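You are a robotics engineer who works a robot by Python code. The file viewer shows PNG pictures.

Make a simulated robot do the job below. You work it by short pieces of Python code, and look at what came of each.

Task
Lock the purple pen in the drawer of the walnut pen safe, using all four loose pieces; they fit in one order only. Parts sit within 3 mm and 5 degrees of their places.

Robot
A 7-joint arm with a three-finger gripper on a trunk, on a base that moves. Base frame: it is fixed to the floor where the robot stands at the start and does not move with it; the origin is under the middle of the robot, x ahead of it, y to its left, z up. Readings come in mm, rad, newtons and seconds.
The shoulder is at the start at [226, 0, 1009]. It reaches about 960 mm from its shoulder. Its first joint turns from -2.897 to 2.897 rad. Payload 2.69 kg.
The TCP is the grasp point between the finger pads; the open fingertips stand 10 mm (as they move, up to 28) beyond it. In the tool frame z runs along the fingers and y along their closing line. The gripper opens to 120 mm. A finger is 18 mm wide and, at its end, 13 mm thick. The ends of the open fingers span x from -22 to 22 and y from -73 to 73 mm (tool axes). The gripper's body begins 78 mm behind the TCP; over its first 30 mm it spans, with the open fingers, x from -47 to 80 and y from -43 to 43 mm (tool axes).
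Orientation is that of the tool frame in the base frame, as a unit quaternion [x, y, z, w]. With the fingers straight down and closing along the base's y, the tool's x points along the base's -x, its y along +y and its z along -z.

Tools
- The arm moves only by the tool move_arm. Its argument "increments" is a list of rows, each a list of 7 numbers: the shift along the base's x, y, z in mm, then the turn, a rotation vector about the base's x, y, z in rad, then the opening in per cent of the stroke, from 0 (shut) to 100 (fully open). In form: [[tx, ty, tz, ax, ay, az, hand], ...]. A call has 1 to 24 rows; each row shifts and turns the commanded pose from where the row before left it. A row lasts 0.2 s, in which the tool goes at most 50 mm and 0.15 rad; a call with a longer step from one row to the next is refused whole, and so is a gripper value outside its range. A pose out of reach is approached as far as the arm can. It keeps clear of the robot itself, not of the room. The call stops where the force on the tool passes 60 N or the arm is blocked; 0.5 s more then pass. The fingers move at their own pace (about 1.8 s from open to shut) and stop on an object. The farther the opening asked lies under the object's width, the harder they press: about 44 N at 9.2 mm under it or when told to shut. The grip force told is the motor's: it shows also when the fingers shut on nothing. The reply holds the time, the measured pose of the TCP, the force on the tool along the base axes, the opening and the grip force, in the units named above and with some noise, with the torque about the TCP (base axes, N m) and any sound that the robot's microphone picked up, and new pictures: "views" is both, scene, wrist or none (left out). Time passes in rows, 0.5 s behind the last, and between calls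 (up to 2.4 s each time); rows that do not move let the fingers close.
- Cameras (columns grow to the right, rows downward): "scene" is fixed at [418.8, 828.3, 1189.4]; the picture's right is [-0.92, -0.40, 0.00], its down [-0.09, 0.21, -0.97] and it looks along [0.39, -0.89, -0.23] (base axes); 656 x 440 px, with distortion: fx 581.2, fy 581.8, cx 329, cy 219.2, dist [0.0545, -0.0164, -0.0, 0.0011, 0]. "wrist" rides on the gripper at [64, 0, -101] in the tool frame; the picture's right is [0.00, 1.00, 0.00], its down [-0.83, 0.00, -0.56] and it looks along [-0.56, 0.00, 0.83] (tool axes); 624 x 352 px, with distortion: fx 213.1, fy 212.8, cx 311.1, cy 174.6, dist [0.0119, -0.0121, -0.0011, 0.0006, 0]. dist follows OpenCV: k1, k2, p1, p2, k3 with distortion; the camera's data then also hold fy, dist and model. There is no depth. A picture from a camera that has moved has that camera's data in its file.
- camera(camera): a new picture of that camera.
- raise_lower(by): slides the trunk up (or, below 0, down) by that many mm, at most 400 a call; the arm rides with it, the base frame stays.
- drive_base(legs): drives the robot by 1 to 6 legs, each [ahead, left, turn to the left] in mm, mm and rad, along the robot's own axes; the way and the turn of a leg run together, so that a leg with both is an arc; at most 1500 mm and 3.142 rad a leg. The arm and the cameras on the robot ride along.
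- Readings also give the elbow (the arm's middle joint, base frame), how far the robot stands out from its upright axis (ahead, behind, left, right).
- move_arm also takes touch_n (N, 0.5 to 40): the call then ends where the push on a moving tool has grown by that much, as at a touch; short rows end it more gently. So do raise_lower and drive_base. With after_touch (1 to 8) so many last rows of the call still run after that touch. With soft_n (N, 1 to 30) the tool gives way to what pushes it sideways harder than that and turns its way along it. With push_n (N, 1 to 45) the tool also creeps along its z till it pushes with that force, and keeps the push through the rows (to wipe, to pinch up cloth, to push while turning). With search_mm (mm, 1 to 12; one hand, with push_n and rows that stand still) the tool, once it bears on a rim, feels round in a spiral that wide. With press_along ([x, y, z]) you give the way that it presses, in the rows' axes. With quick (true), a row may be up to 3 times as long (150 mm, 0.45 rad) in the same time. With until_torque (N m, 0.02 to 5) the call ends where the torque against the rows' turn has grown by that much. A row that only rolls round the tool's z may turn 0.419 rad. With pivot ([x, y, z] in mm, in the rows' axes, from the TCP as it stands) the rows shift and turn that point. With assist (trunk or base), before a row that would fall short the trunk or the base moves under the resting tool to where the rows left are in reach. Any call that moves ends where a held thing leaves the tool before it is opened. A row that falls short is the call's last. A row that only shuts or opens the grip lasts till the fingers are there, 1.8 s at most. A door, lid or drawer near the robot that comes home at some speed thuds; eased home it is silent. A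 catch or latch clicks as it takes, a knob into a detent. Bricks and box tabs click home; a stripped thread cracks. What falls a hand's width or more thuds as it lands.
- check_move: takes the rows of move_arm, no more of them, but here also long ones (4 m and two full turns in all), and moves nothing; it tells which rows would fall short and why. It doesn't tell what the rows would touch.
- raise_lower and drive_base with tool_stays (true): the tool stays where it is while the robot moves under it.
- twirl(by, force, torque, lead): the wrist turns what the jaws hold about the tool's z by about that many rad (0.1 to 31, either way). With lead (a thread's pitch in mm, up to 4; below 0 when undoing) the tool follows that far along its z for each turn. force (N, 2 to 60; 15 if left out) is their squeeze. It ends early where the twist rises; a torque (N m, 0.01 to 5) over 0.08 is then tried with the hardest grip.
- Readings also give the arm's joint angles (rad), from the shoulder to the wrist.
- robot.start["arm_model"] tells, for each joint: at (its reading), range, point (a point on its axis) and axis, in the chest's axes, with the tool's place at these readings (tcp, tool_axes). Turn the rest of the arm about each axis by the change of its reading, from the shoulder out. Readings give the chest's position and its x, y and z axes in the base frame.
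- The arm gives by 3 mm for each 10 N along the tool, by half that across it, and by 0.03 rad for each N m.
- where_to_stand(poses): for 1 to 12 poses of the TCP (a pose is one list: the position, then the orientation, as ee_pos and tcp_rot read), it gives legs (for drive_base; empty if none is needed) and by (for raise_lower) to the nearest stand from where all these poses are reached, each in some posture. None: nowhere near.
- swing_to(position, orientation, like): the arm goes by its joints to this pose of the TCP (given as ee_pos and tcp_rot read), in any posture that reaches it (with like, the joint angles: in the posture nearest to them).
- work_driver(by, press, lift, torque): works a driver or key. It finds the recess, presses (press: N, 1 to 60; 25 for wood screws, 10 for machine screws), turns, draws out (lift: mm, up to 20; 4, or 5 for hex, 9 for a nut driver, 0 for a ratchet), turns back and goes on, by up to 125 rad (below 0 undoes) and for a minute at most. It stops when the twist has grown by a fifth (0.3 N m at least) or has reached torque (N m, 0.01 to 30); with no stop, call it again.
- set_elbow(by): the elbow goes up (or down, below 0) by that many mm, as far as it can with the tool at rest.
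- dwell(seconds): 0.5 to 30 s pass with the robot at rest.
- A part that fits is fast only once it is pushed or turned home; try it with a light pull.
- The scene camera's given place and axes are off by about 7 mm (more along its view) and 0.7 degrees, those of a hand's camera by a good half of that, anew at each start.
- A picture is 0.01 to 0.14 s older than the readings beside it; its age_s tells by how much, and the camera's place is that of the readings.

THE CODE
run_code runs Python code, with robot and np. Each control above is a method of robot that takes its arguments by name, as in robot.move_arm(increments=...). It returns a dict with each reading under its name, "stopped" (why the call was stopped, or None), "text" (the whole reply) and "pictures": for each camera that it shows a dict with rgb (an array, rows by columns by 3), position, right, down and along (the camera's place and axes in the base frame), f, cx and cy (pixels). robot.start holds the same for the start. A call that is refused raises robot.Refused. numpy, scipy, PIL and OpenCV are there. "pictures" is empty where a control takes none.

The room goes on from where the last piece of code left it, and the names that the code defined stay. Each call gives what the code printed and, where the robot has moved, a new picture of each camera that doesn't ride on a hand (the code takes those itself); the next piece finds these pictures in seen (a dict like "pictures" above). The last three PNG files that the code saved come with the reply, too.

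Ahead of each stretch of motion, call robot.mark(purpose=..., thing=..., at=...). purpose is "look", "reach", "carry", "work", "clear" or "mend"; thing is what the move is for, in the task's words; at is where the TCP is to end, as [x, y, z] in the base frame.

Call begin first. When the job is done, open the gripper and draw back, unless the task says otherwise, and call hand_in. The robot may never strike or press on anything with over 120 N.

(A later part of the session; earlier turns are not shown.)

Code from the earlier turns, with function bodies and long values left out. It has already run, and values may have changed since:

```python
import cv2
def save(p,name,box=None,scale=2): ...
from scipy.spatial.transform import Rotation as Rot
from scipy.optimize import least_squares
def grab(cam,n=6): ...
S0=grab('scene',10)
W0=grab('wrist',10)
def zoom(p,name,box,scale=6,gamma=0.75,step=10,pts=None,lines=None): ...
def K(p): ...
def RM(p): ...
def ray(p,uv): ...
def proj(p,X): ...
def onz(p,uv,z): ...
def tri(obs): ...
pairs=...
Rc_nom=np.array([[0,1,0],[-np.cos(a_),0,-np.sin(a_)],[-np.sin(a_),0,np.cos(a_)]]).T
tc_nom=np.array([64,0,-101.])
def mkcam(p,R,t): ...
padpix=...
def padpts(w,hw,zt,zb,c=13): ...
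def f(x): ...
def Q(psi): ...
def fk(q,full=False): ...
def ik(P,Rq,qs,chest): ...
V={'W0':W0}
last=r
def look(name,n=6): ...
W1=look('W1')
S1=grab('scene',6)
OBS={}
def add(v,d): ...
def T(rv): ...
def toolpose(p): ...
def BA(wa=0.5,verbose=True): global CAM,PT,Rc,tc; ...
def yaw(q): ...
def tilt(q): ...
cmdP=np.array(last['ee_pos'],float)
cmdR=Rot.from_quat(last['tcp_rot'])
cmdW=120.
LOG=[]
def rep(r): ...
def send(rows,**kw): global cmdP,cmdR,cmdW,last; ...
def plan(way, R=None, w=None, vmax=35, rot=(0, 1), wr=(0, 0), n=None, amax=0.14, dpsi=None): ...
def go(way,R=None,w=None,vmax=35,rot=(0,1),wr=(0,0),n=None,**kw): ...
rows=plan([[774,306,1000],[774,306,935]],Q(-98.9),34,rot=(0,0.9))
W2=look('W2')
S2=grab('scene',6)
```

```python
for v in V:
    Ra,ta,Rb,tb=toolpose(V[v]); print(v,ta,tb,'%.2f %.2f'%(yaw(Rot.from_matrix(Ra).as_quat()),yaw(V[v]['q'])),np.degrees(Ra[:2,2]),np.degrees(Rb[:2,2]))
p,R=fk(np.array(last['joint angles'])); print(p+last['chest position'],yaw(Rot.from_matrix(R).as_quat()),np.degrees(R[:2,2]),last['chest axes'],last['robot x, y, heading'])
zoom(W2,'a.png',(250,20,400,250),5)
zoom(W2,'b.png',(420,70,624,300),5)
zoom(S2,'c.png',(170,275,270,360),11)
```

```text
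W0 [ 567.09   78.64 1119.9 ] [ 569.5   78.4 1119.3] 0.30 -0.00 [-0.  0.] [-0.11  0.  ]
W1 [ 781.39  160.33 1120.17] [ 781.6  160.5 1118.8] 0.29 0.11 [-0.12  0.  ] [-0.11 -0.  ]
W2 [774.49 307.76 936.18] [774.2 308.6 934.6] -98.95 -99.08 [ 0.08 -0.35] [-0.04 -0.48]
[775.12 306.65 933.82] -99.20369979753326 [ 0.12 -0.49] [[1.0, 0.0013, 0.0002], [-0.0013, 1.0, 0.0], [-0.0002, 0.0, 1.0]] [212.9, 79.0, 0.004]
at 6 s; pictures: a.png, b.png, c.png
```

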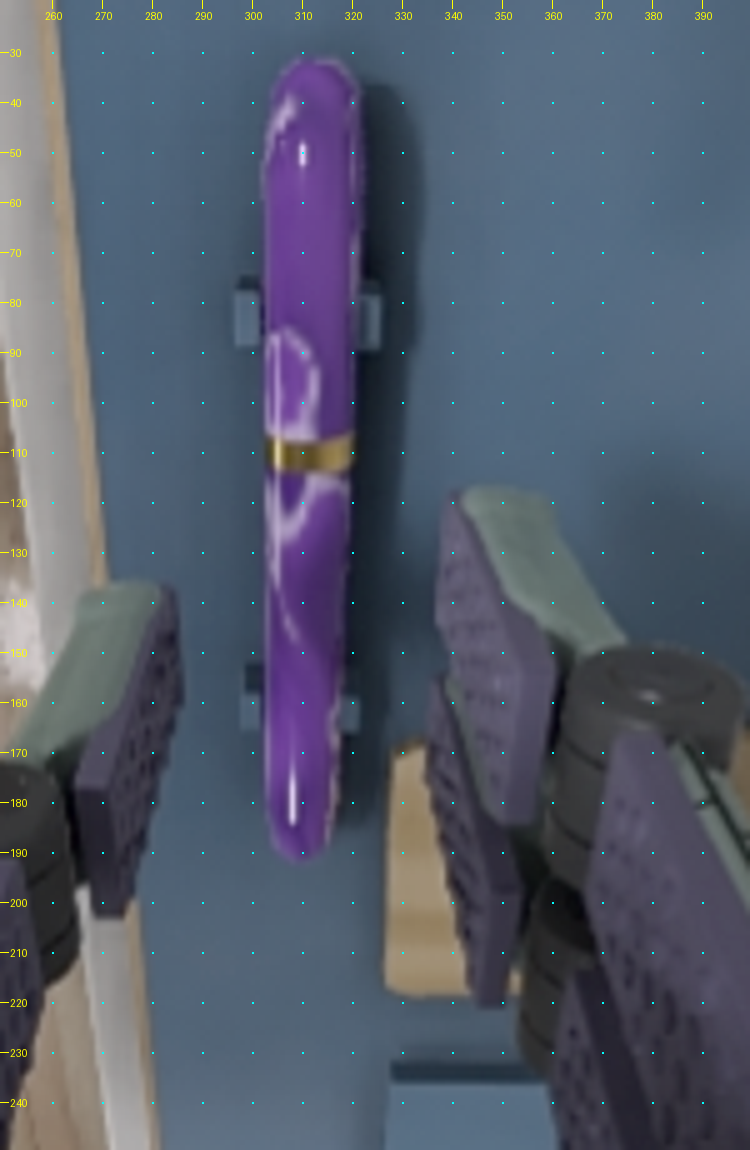

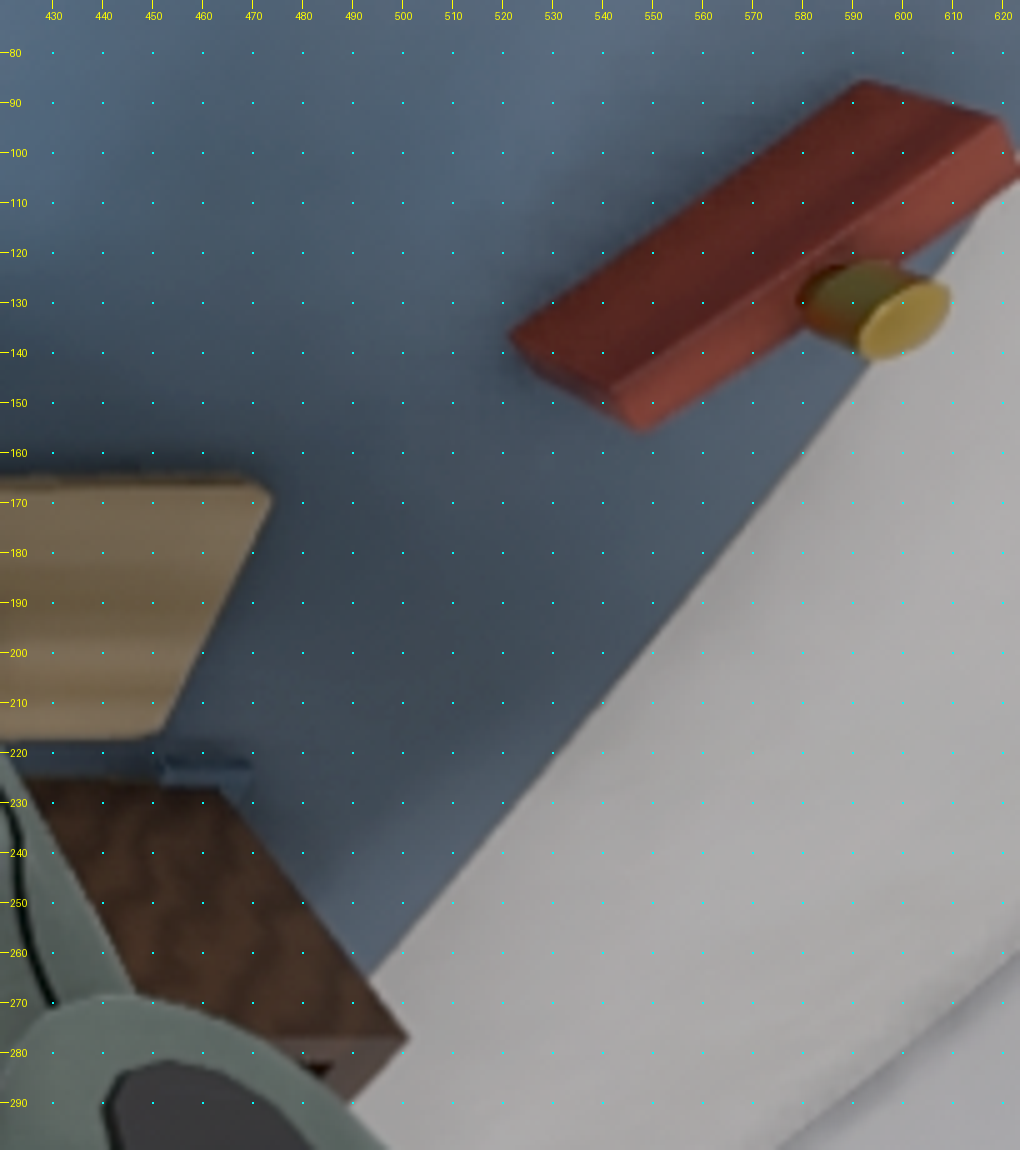

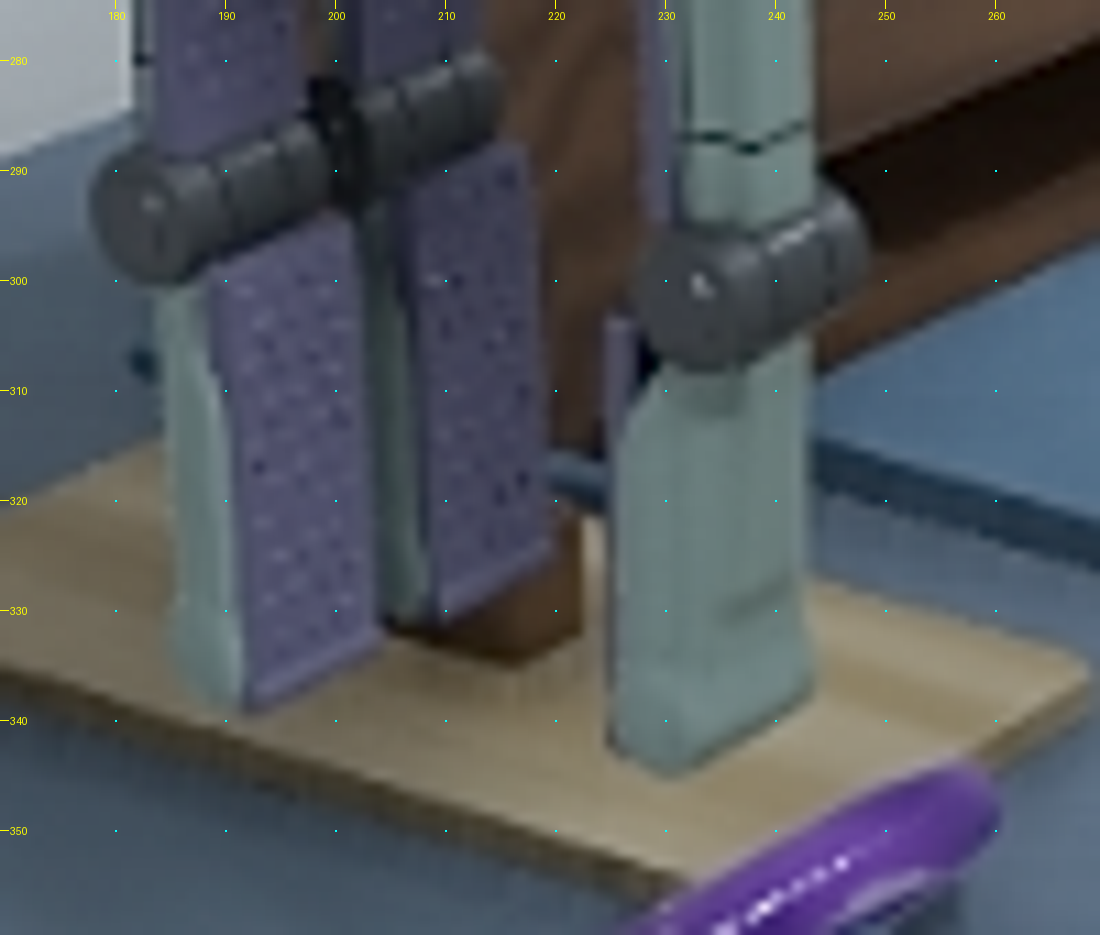

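```python
add('W2',{'box_top_BL':(501.7,277),'keyknob':(600.5,133.5),'apron_FL':(327.5,236),'key_b1':(521,136.5),'key_b2':(592.5,85),'key_t1':(541,148),'key_t2':(619.5,93.2)})
add('S',{'key_b1':(117.4,335),'key_b2':(67.6,341.6),'key_t1':(116.7,319.7),'key_t2':(66.6,325.6)})
padpix2=np.array([(284.5,137),(286.3,158),(270.5,176),(274.5,202.7),(338.5,118),(336.3,143),(354.5,152),(350,184.5),(335.5,154),(334,171),(347.7,197),(345,221)])
spad2=np.array([(193,338.7),(204.3,332.7),(210,330),(220,324.7)])
def BA(wa=0.5,verbose=True):
    global CAM,PT,Rc,tc,TP
    views=[v for v in V if any(v in o for o in OBS.values())]
    names=[k for k in OBS if len(OBS[k])>=2]
    base={}
    for v in views:
        Ra,ta,Rb,tb=toolpose(V[v]); base[v]=(Rot.from_matrix([Ra,Rb]).mean([wa,1-wa]).as_matrix(),wa*ta+(1-wa)*tb)
    X0=np.array([tri([((S0 if v=='S' else V[v]),uv) for v,uv in OBS[k].items()])[0] for k in names])
    nv=len(views);o=16
    def cams(x):
        Rc=Rc_nom@T(x[3:6]);tc=tc_nom+x[:3];TP={}
        C={'S':mkcam(S0,RM(S0)@T(x[9:12]),S0['position']+x[6:9])}
        for i,v in enumerate(views):
            d=x[o+6*i:o+6+6*i];R,t=base[v];R=T(d[3:])@R;t=t+d[:3];TP[v]=(R,t)
            C[v]=mkcam(V[v],R@Rc,t+R@tc)
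        return C,Rc,tc,TP
    def f(x):
        C,Rc,tc,TP=cams(x);X=x[o+6*nv:].reshape(-1,3);res=[]
        for v in C:
            idx=[i for i,k in enumerate(names) if v in OBS[k]]
            res.append((proj(C[v],X[idx])-np.array([OBS[names[i]][v] for i in idx])).ravel()/0.4)
        res.append((proj(mkcam(W0,Rc,tc),padpts(119.8,x[12],x[14],x[14]-x[13]))-padpix).ravel()/0.8)
        P2=padpts(34.3,x[12],x[15],x[15]-x[13])
        res.append((proj(mkcam(W0,Rc,tc),P2)-padpix2).ravel()/0.8)
        res.append((proj(C['S'],P2[[4,5,8,9]]@TP['W2'][0].T+TP['W2'][1])-spad2).ravel()/0.7)
        res+=[x[:3]/2.5,x[3:6]/0.006,x[6:9]/8,x[9:12]/0.012,[(x[14]-10)/0.7]]
        for i in range(nv): res+=[x[o+6*i:o+3+6*i]/0.7,x[o+3+6*i:o+6+6*i]/0.002]
        return np.concatenate(res)
    r=least_squares(f,np.r_[np.zeros(12),8.5,47,10,28,np.zeros(6*nv),X0.ravel()],loss='soft_l1',x_scale='jac')
    x=r.x;CAM,Rc,tc,TP=cams(x);PT=dict(zip(names,x[o+6*nv:].reshape(-1,3)))
    print('cost',r.cost,'n',len(r.fun),'wrist',x[:3],np.degrees(x[3:6]),'scene',x[6:9],np.degrees(x[9:12]),x[12:o])
    for i,v in enumerate(views): print(v,x[o+6*i:o+3+6*i],np.degrees(x[o+3+6*i:o+6+6*i]),TP[v][1])
    if verbose:
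        for k in names: print(k,PT[k],{v:round(float(np.linalg.norm(proj(CAM[v],PT[k])[0]-uv)),1) for v,uv in OBS[k].items()})
BA(0.3)
from scipy import ndimage as ndi
def pen_contour(p,box):
    a=p['rgb'].astype(float); g=(a[...,0]+a[...,2])/2-a[...,1]
    sc=4; G=cv2.resize(g[box[1]:box[3],box[0]:box[2]],None,fx=sc,fy=sc,interpolation=cv2.INTER_CUBIC)
    m=ndi.binary_fill_holes(G>14).astype(np.uint8)
    c=max(cv2.findContours(m,cv2.RETR_EXTERNAL,cv2.CHAIN_APPROX_NONE)[0],key=len)[:,0,:]
    return (c[::4]+.5)/sc-.5+np.array(box[:2])
def rays(p,UV):
    q=cv2.undistortPoints(np.array(UV,float)[:,None,:],K(p),np.array(p['dist']))[:,0]
    d=np.c_[q,np.ones(len(q))]@RM(p).T; return np.array(p['position']),d/np.linalg.norm(d,axis=1)[:,None]
conts=[(CAM['S'],pen_contour(S0,(165,335,270,410))),(CAM['W1'],pen_contour(W1,(355,55,455,100))),(CAM['W2'],pen_contour(W2,(292,20,330,200)))]
RS=[rays(c,u) for c,u in conts]
def pen_res(x,RS):
    c=x[:3];a=np.radians(x[3]);d=np.array([np.cos(a),np.sin(a),x[4]]);L,r0,r1,tl=x[5:9]
    s=np.linspace(-1,1,201)*(L/2-r1); rr=r0-(r0-r1)*np.clip((abs(s)-(L/2-r1-tl))/tl,0,1)**2
    out=[]
    for i,(o,D) in enumerate(RS):
        Pp=c+s[:,None]*d-o; dist=np.sqrt(np.maximum((Pp**2).sum(1)[None]-(D@Pp.T)**2,0))-rr[None]; out.append(dist.min(1))
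    return np.concatenate(out)
r=least_squares(pen_res,[774,306,862.7,81,0,138,7,5,12],args=(RS,),loss='soft_l1',f_scale=0.4); print(r.x,np.std(r.fun)); penfit=r.x
R,t=TP['W2']; print('in tool',R.T@(r.x[:3]-t))
```

```text
cost 52.217249607934036 n 243 wrist [ 1.03 -0.79 -0.78] [ 0.19  0.38 -0.28] scene [  1.77 -10.68   2.34] [-0.61  0.38 -0.37] [ 8.41 46.81 10.08 28.31]
W0 [-0.04  0.03  0.33] [-0.01 -0.08 -0.03] [ 568.74   78.5  1119.81]
W1 [0.07 0.19 0.1 ] [ 0.01 -0.01  0.01] [ 781.6   160.64 1119.31]
W2 [-0.04 -0.17 -0.51] [0.04 0.03 0.02] [774.25 308.18 934.57]
box_top_FL [857.29 159.83 919.21] {'S': 0.1, 'W0': 0.4, 'W1': 0.3}
box_top_BL [939.23 146.4  919.76] {'S': 0.2, 'W0': 0.2, 'W1': 0.1, 'W2': 0.1}
box_top_FR [827.6  -16.68 918.44] {'S': 0.3, 'W0': 0.4, 'W1': 0.5}
box_top_BR [909.57 -30.4  918.54] {'S': 0.0, 'W0': 0.0}
apron_FL [773.08 157.65 856.79] {'S': 0.5, 'W0': 0.3, 'W1': 0.1, 'W2': 0.3}
apron_FR [749.49  13.9  854.8 ] {'S': 0.2, 'W0': 0.1, 'W1': 0.2}
drw_top_near_knob [733.03 -36.17 876.28] {'S': 0.1, 'W0': 0.1, 'W1': 0.1}
drw_bot_near_knob [733.18 -35.22 849.01] {'S': 0.5, 'W0': 0.0, 'W1': 0.3}
drw_hole [ 815.43 -123.21  876.43] {'S': 0.1, 'W0': 0.0, 'W1': 0.0}
mat_BL [1061.41  347.49  849.11] {'S': 0.2, 'W0': 0.2, 'W1': 0.3}
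mat_BR [ 957.13 -259.19  846.36] {'S': 0.2, 'W0': 0.3, 'W1': 0.3}
mat_FR [ 646.27 -202.21  847.49] {'S': 0.3, 'W0': 0.3}
keyknob [992.65 277.58 887.6 ] {'S': 0.3, 'W0': 0.3, 'W1': 0.1, 'W2': 0.1}
ring [906.05  91.14 894.33] {'W1': 0.0, 'W0': 0.0}
pintop [ 701.29 -146.82  879.9 ] {'W1': 0.1, 'S': 0.1}
mat_FL [749.38 401.5  848.87] {'W1': 0.4, 'S': 0.2}
ch1 [727.46 -70.09 876.12] {'W1': 0.1, 'W0': 0.1, 'S': 0.1}
ch2 [732.17 -53.96 876.35] {'W1': 0.1, 'W0': 0.2, 'S': 0.3}
ch3 [ 860.83 -111.16  876.79] {'W1': 0.3, 'W0': 0.4, 'S': 0.2}
ch4 [864.9  -95.13 877.49] {'W1': 0.3, 'W0': 0.1, 'S': 0.4}
rc1 [765.8  -97.05 876.38] {'W1': 0.2, 'W0': 0.1, 'S': 0.5}
rc2 [778.79 -55.91 875.32] {'W1': 0.0, 'W0': 0.0}
rc3 [ 814.3  -111.87  876.56] {'W1': 0.3, 'W0': 0.3, 'S': 0.2}
rc4 [827.12 -70.06 876.91] {'W1': 0.1, 'W0': 0.2}
drw_top_far_knob [878.05 -81.01 875.42] {'W1': 0.2, 'W0': 0.2}
key_b1 [967.3  261.48 850.09] {'W2': 0.0, 'S': 0.0}
key_b2 [1011.92  302.43  850.15] {'W2': 0.0, 'S': 0.0}
key_t1 [967.68 260.38 871.73] {'W2': 0.1, 'S': 0.2}
key_t2 [1011.37  302.04  872.62] {'W2': 0.0, 'S': 0.1}
[774.07 307.41 863.91  79.99  -0.   138.71   7.15   5.98  12.88] 1.2885010828074526
in tool [-0.29 -0.1  70.66]
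at 6 s; pictures: none, as the robot has not moved
```

```python
c=CAM['W2']
for uv in ((312,31.3),(309,191.7),(302.3,110),(320.4,110),(302,55),(322.3,55),(302.3,170),(317.8,170)):
    print(uv,onz(c,uv,863.9),R.T@(onz(c,uv,863.9)-t))
zoom(W2,'a.png',(285,20,340,100),12,pts=conts[2][1][::2])
zoom(W2,'b.png',(285,130,340,200),12,pts=conts[2][1][::2])
zoom(W1,'c.png',(355,55,455,100),12,pts=conts[1][1][::2])
print(onz(CAM['W1'],(362,70.7),863.9),onz(CAM['W1'],(447,85.8),863.9))
```

```text
(312, 31.3) [784.72 372.24 863.9 ] [65.41  0.25 70.2 ]
(309, 191.7) [761.59 237.25 863.9 ] [-71.53  -1.41  71.18]
(302.3, 110) [769.29 321.43 863.9 ] [12.82 -7.02 70.57]
(320.4, 110) [783.74 319.23 863.9 ] [12.91  7.6  70.58]
(302, 55) [775.74 359.63 863.9 ] [51.55 -6.64 70.3 ]
(322.3, 55) [789.87 357.48 863.9 ] [51.65  7.66 70.3 ]
(302.3, 170) [759.36 264.57 863.9 ] [-44.9   -7.91  70.99]
(317.8, 170) [774.07 262.32 863.9 ] [-44.82   6.98  70.99]
[764.04 238.37 863.9 ] [784.41 375.22 863.9 ]
at 6 s; pictures: a.png, b.png, c.png
```

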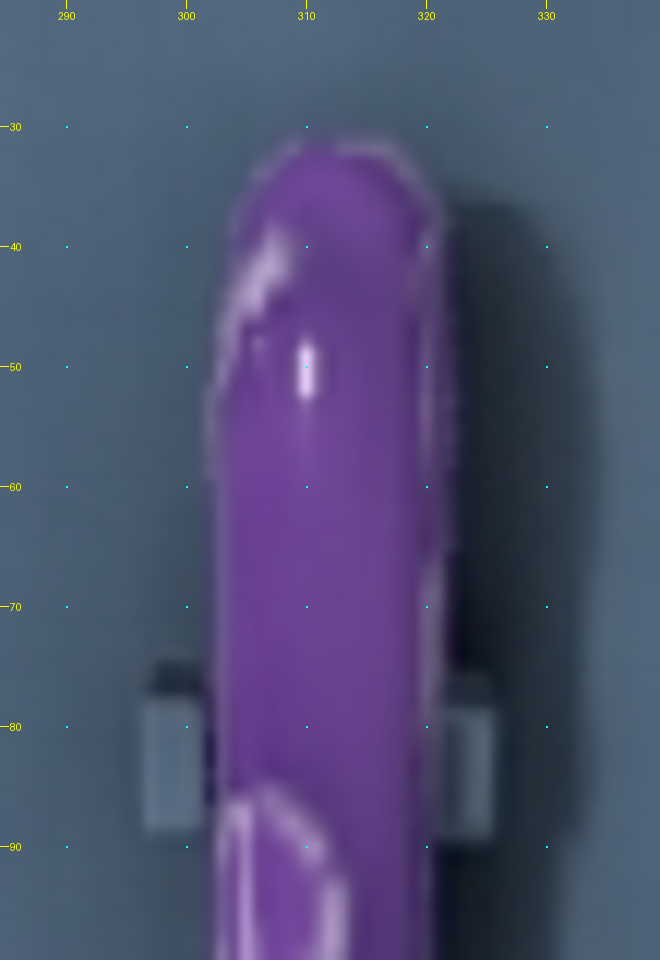

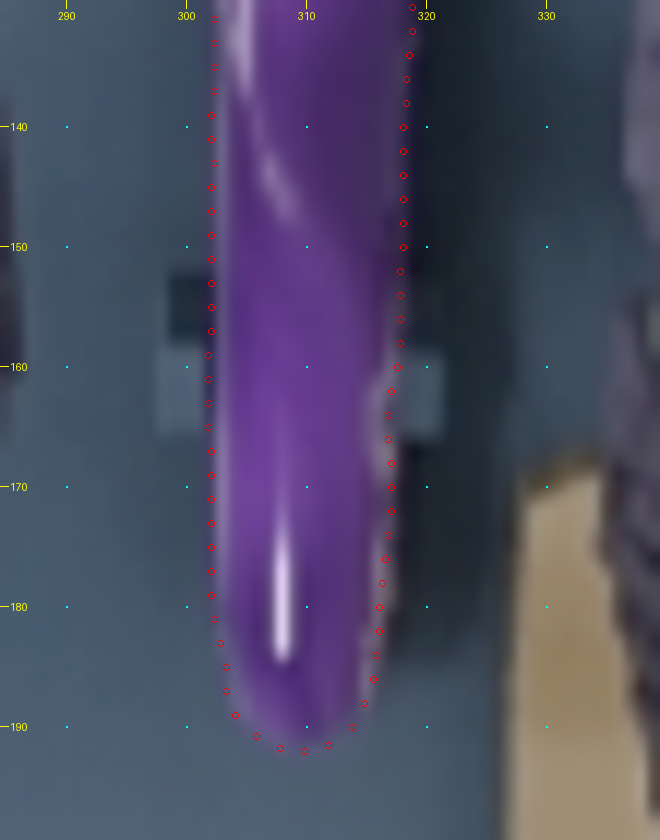

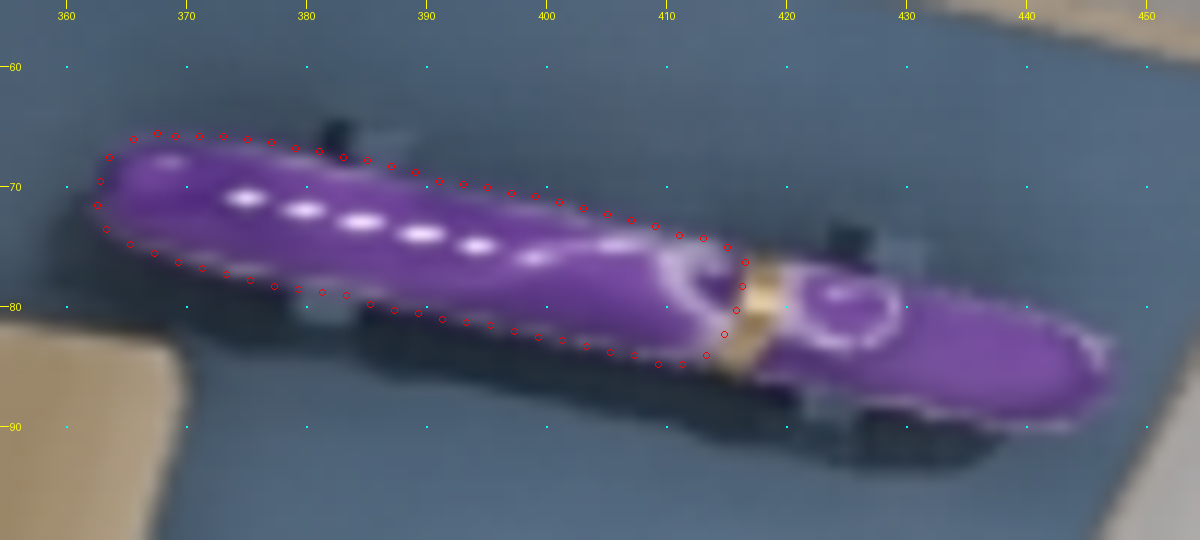

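```python
def est(v):
    Ra,ta,Rb,tb=toolpose(V[v]); return Rot.from_matrix([Ra,Rb]).mean([0.3,0.7]).as_matrix(),0.3*(ta-[0,0,0.5])+0.7*tb
def sync(R,t):
    global cmdP,cmdR
    cmdP=np.array(t,float); cmdR=Rot.from_matrix(R)
def grip(w,**kw): return send([[0,0,0,0,0,0,w/1.2]],**kw)
sync(*TP['W2'])
go([[773.5,306.0,888.0]],Q(-99.7),vmax=20,rot=(0,0.6))
W3=look('W3',3); zoom(W3,'a.png',(200,0,424,300),3,step=20)
S3=grab('scene',4); zoom(S3,'b.png',(160,310,280,410),9)
```

```text
t 6.6 pos [774.4, 303.9, 888.8] cmd [773.5 306.  888. ] yaw -99.66 tilt [0. 0.] F [-0.3, -1.0, 0.3] M [0.0, -0.01, 0.0] w 34.4 ff 0.0 stop None
joint angles: [0.511, 1.848, -1.401, 2.101, -1.244, 1.574, 0.213] | joints allow a turn about the tool's z of: [2.793, -3.316] | chest position: [339.2, 81.3, 1007.6]
W3 cam in tool [  67.02   -0.75 -102.  ] [-0.07  0.13 -0.24]
at 7 s; pictures: scene, a.png, b.png
```

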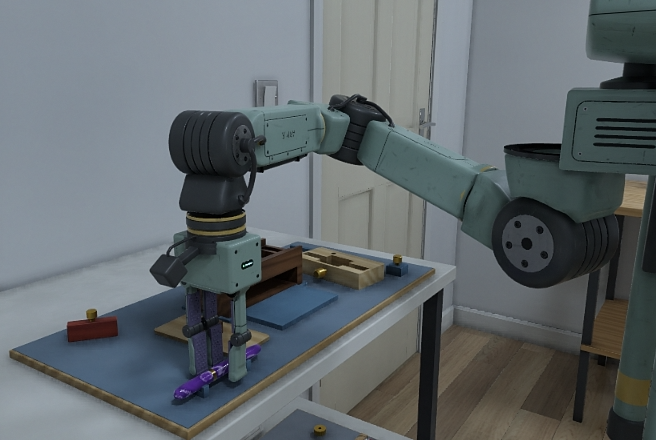

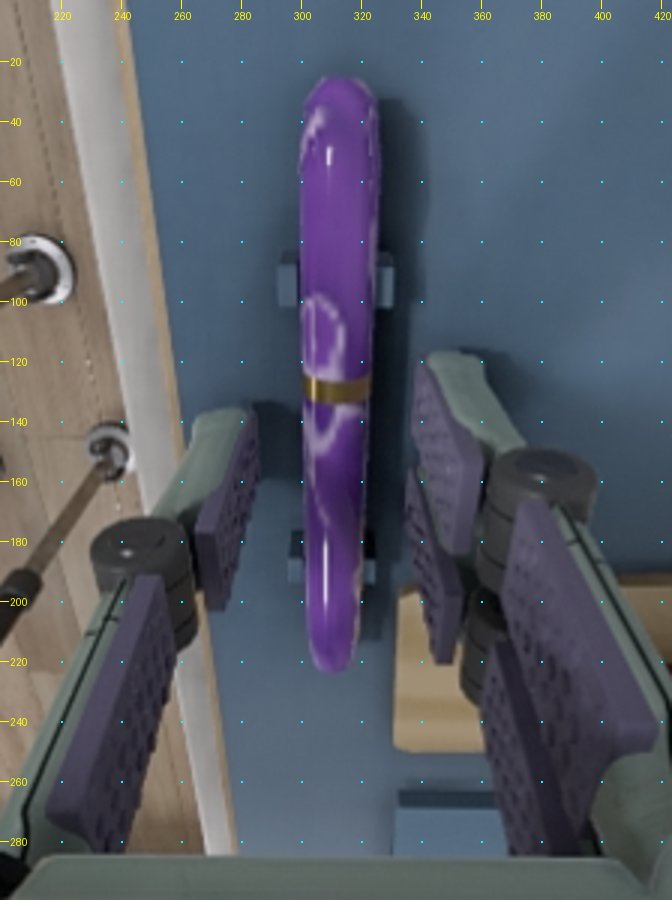

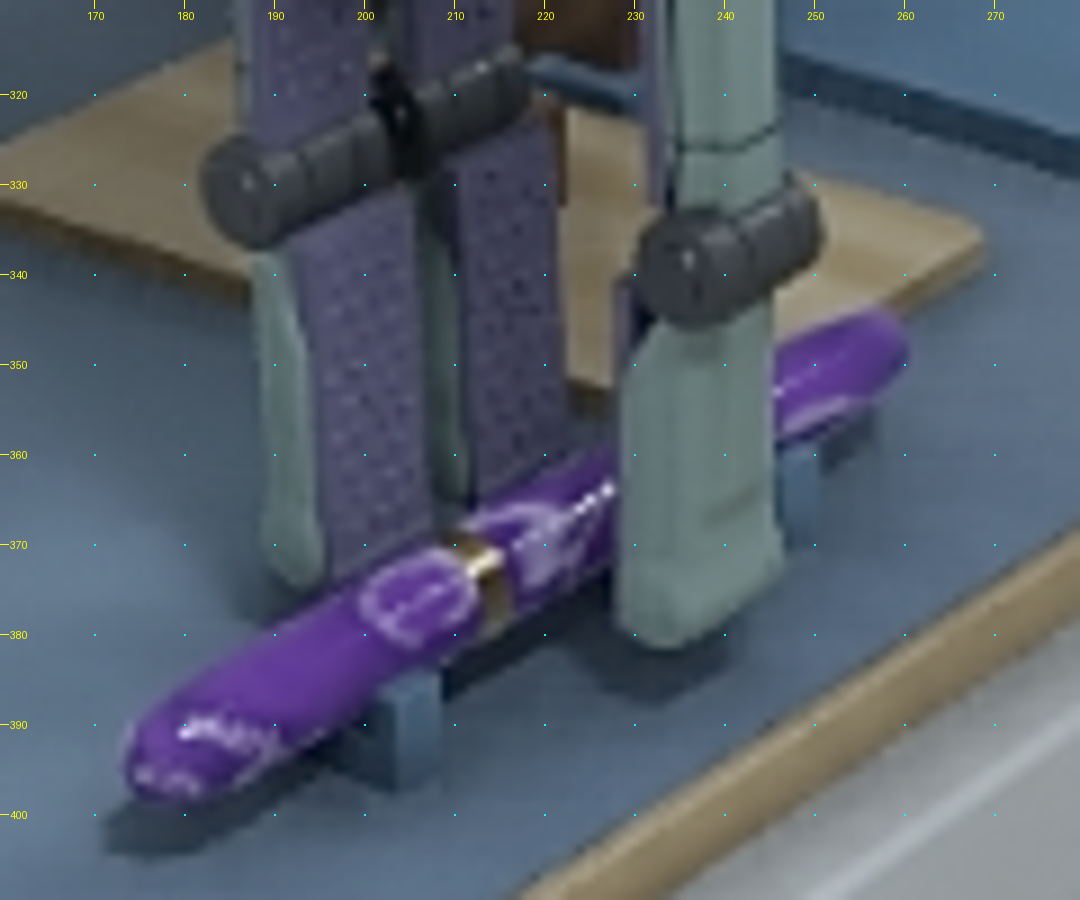

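```python
CT=mkcam(W0,Rc,tc)
def intool(uv,z): return onz(CT,uv,z)
for z in (22,24,26):
    print(z,[intool(uv,z)[:2] for uv in ((312.3,25),(309.7,223.7),(300,131),(323.5,130),(291.7,101.7),(330.6,102.3),(295.5,193.7),(324.3,194))])
    print(z+46.5,[intool(uv,z+46.5)[:2] for uv in ((312,31.3),(309,191.7),(302.3,111),(320.4,110),(296.3,88.7),(325.8,89.3),(297.5,165.5),(321.5,166))])
print(est('W3')[1])
```

```text
22 [array([67.78,  0.08]), array([-66.28,  -0.59]), array([14.65, -6.87]), array([15.39,  7.53]), array([ 32.19, -11.2 ]), array([32.  , 10.89]), array([-34.64, -11.26]), array([-34.81,  10.14])]
68.5 [array([65.41,  0.24]), array([-69.41,  -1.4 ]), array([12.65, -6.95]), array([13.54,  7.5 ]), array([ 29.47, -11.23]), array([29.19, 11.07]), array([-38.36, -12.21]), array([-38.77,  10.22])]
24 [array([67.83,  0.09]), array([-68.4 ,  -0.58]), array([13.84, -6.97]), array([14.59,  7.66]), array([ 31.66, -11.37]), array([31.47, 11.08]), array([-36.26, -11.43]), array([-36.42,  10.32])]
70.5 [array([65.41,  0.25]), array([-70.99,  -1.41]), array([12.03, -7.03]), array([12.93,  7.59]), array([ 29.05, -11.35]), array([28.77, 11.21]), array([-39.58, -12.34]), array([-39.99,  10.35])]
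26 [array([67.87,  0.1 ]), array([-70.52,  -0.58]), array([13.02, -7.06]), array([13.79,  7.8 ]), array([ 31.13, -11.54]), array([30.94, 11.27]), array([-37.87, -11.59]), array([-38.04,  10.5 ])]
72.5 [array([65.42,  0.27]), array([-72.57,  -1.42]), array([11.42, -7.1 ]), array([12.33,  7.69]), array([ 28.63, -11.48]), array([28.35, 11.35]), array([-40.79, -12.48]), array([-41.21,  10.48])]
[774.4  304.78 888.98]
at 7 s; pictures: none, as the robot has not moved
```

```python
sync(*est('W3'))
send([[0.1,0.7,-2,0,0,0,9/1.2],[0,0,0,0,0,0,9/1.2]])
robot.mark(purpose='carry',thing='purple pen',at=[796,-83,886])
go([[774.5,305.5,985],[780,150,990]],Q(-140),rot=(0.25,1))
W4=look('W4'); zoom(W4,'a.png',(0,0,624,352),2.5,step=50)
S4=grab('scene',4)
```

```text
t 7.9 pos [774.0, 305.1, 887.2] cmd [774.5  305.48 886.98] yaw -99.73 tilt [-0.13  0.34] F [1.1, -0.4, 0.3] M [0.02, -0.08, -0.11] w 14.2 ff 18.2 stop None
joint angles: [0.515, 1.843, -1.401, 2.107, -1.25, 1.566, 0.216] | joints allow a turn about the tool's z of: [2.793, -3.316] | chest position: [339.3, 80.7, 1007.7]
t 9.9 pos [777.5, 148.6, 989.9] cmd [780. 150. 990.] yaw -139.87 tilt [0.07 0.15] F [0.6, -0.3, -0.2] M [0.03, -0.02, 0.02] w 14.2 ff 17.9 stop None
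joint angles: [1.009, 1.944, -1.115, 2.136, -1.007, 1.719, 0.562] | joints allow a turn about the tool's z of: [2.443, -3.665] | chest position: [339.6, 81.3, 1007.2]
W4 cam in tool [  65.09    0.25 -103.13] [ 0.03  0.16 -0.27]
at 10 s; pictures: scene, a.png
```

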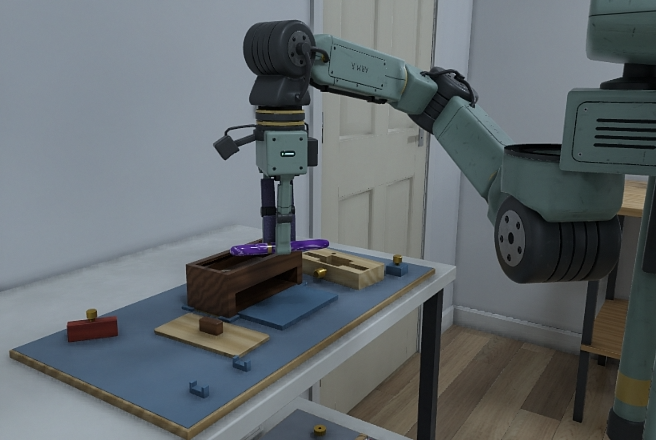

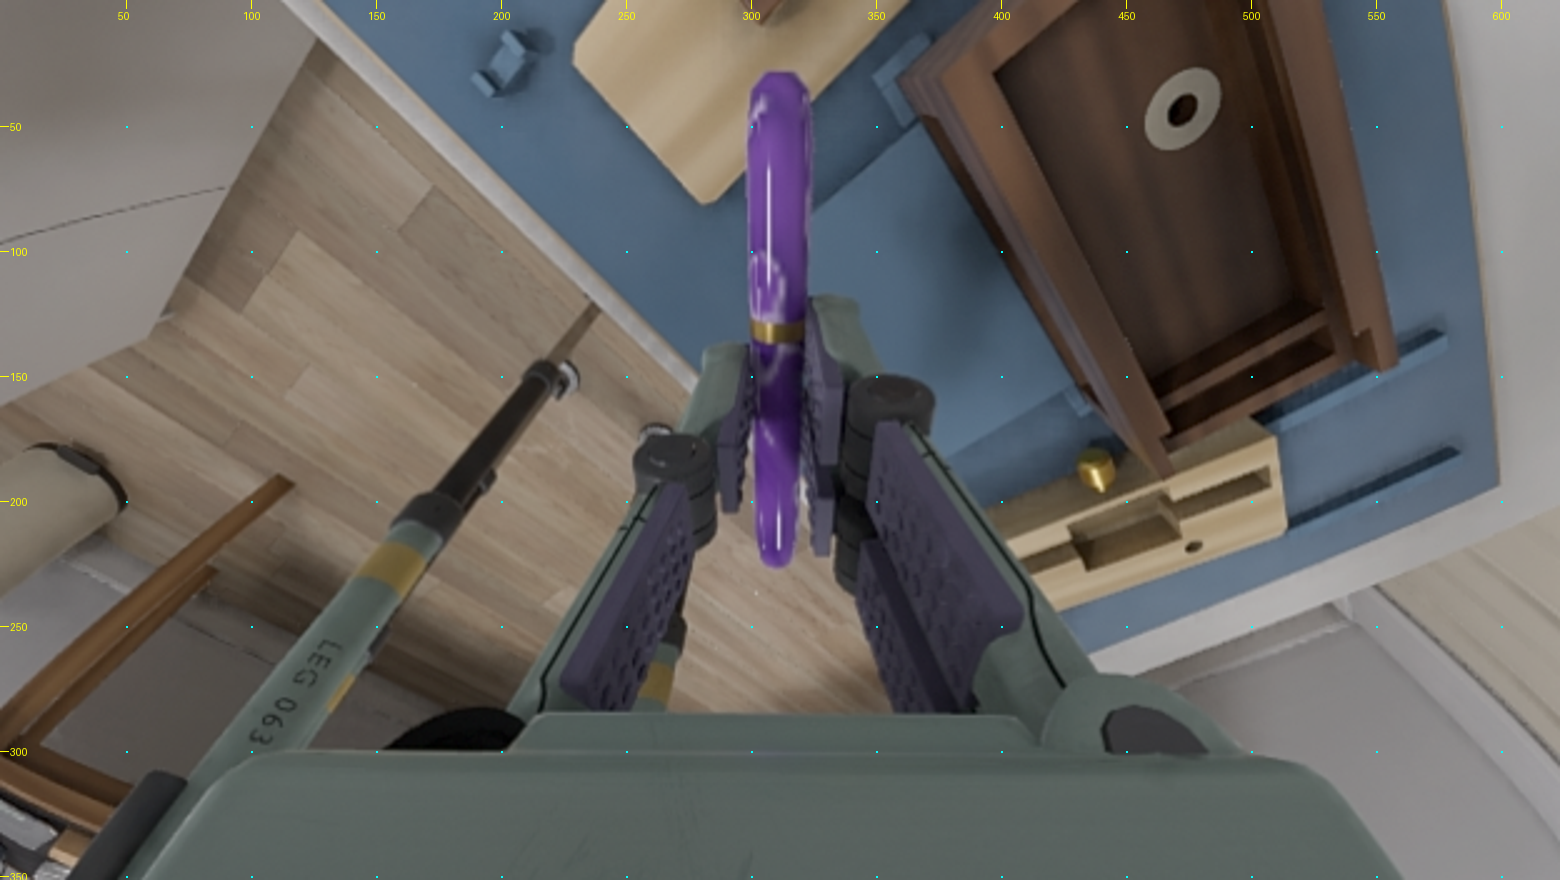

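```python
zoom(W4,'b.png',(340,0,610,250),5)
cmdP=cmdP*0.5+0.5*est('W4')[1]
go([[796.3,-82.6,975],[796.3,-82.6,930]],Q(-197.2),rot=(0,0.85))
W5=look('W5'); zoom(W5,'a.png',(0,0,624,352),2.5,step=50); zoom(W5,'c.png',(220,10,400,230),6)
S5=grab('scene',4)
```

```text
t 12.2 pos [794.3, -81.7, 929.9] cmd [796.3 -82.6 930. ] yaw -197.49 tilt [ 0.1  -0.13] F [-0.7, -0.2, -0.4] M [0.01, 0.0, 0.07] w 14.2 ff 17.8 stop None
joint angles: [1.548, 1.857, -1.286, 2.096, -1.183, 1.662, 0.913] | joints allow a turn about the tool's z of: [0.698, -4.014] | chest position: [339.6, 81.3, 1007.2]
W5 cam in tool [  64.48   -0.26 -102.55] [ 0.11  0.19 -0.27]
at 12 s; pictures: scene, b.png, a.png, c.png
```

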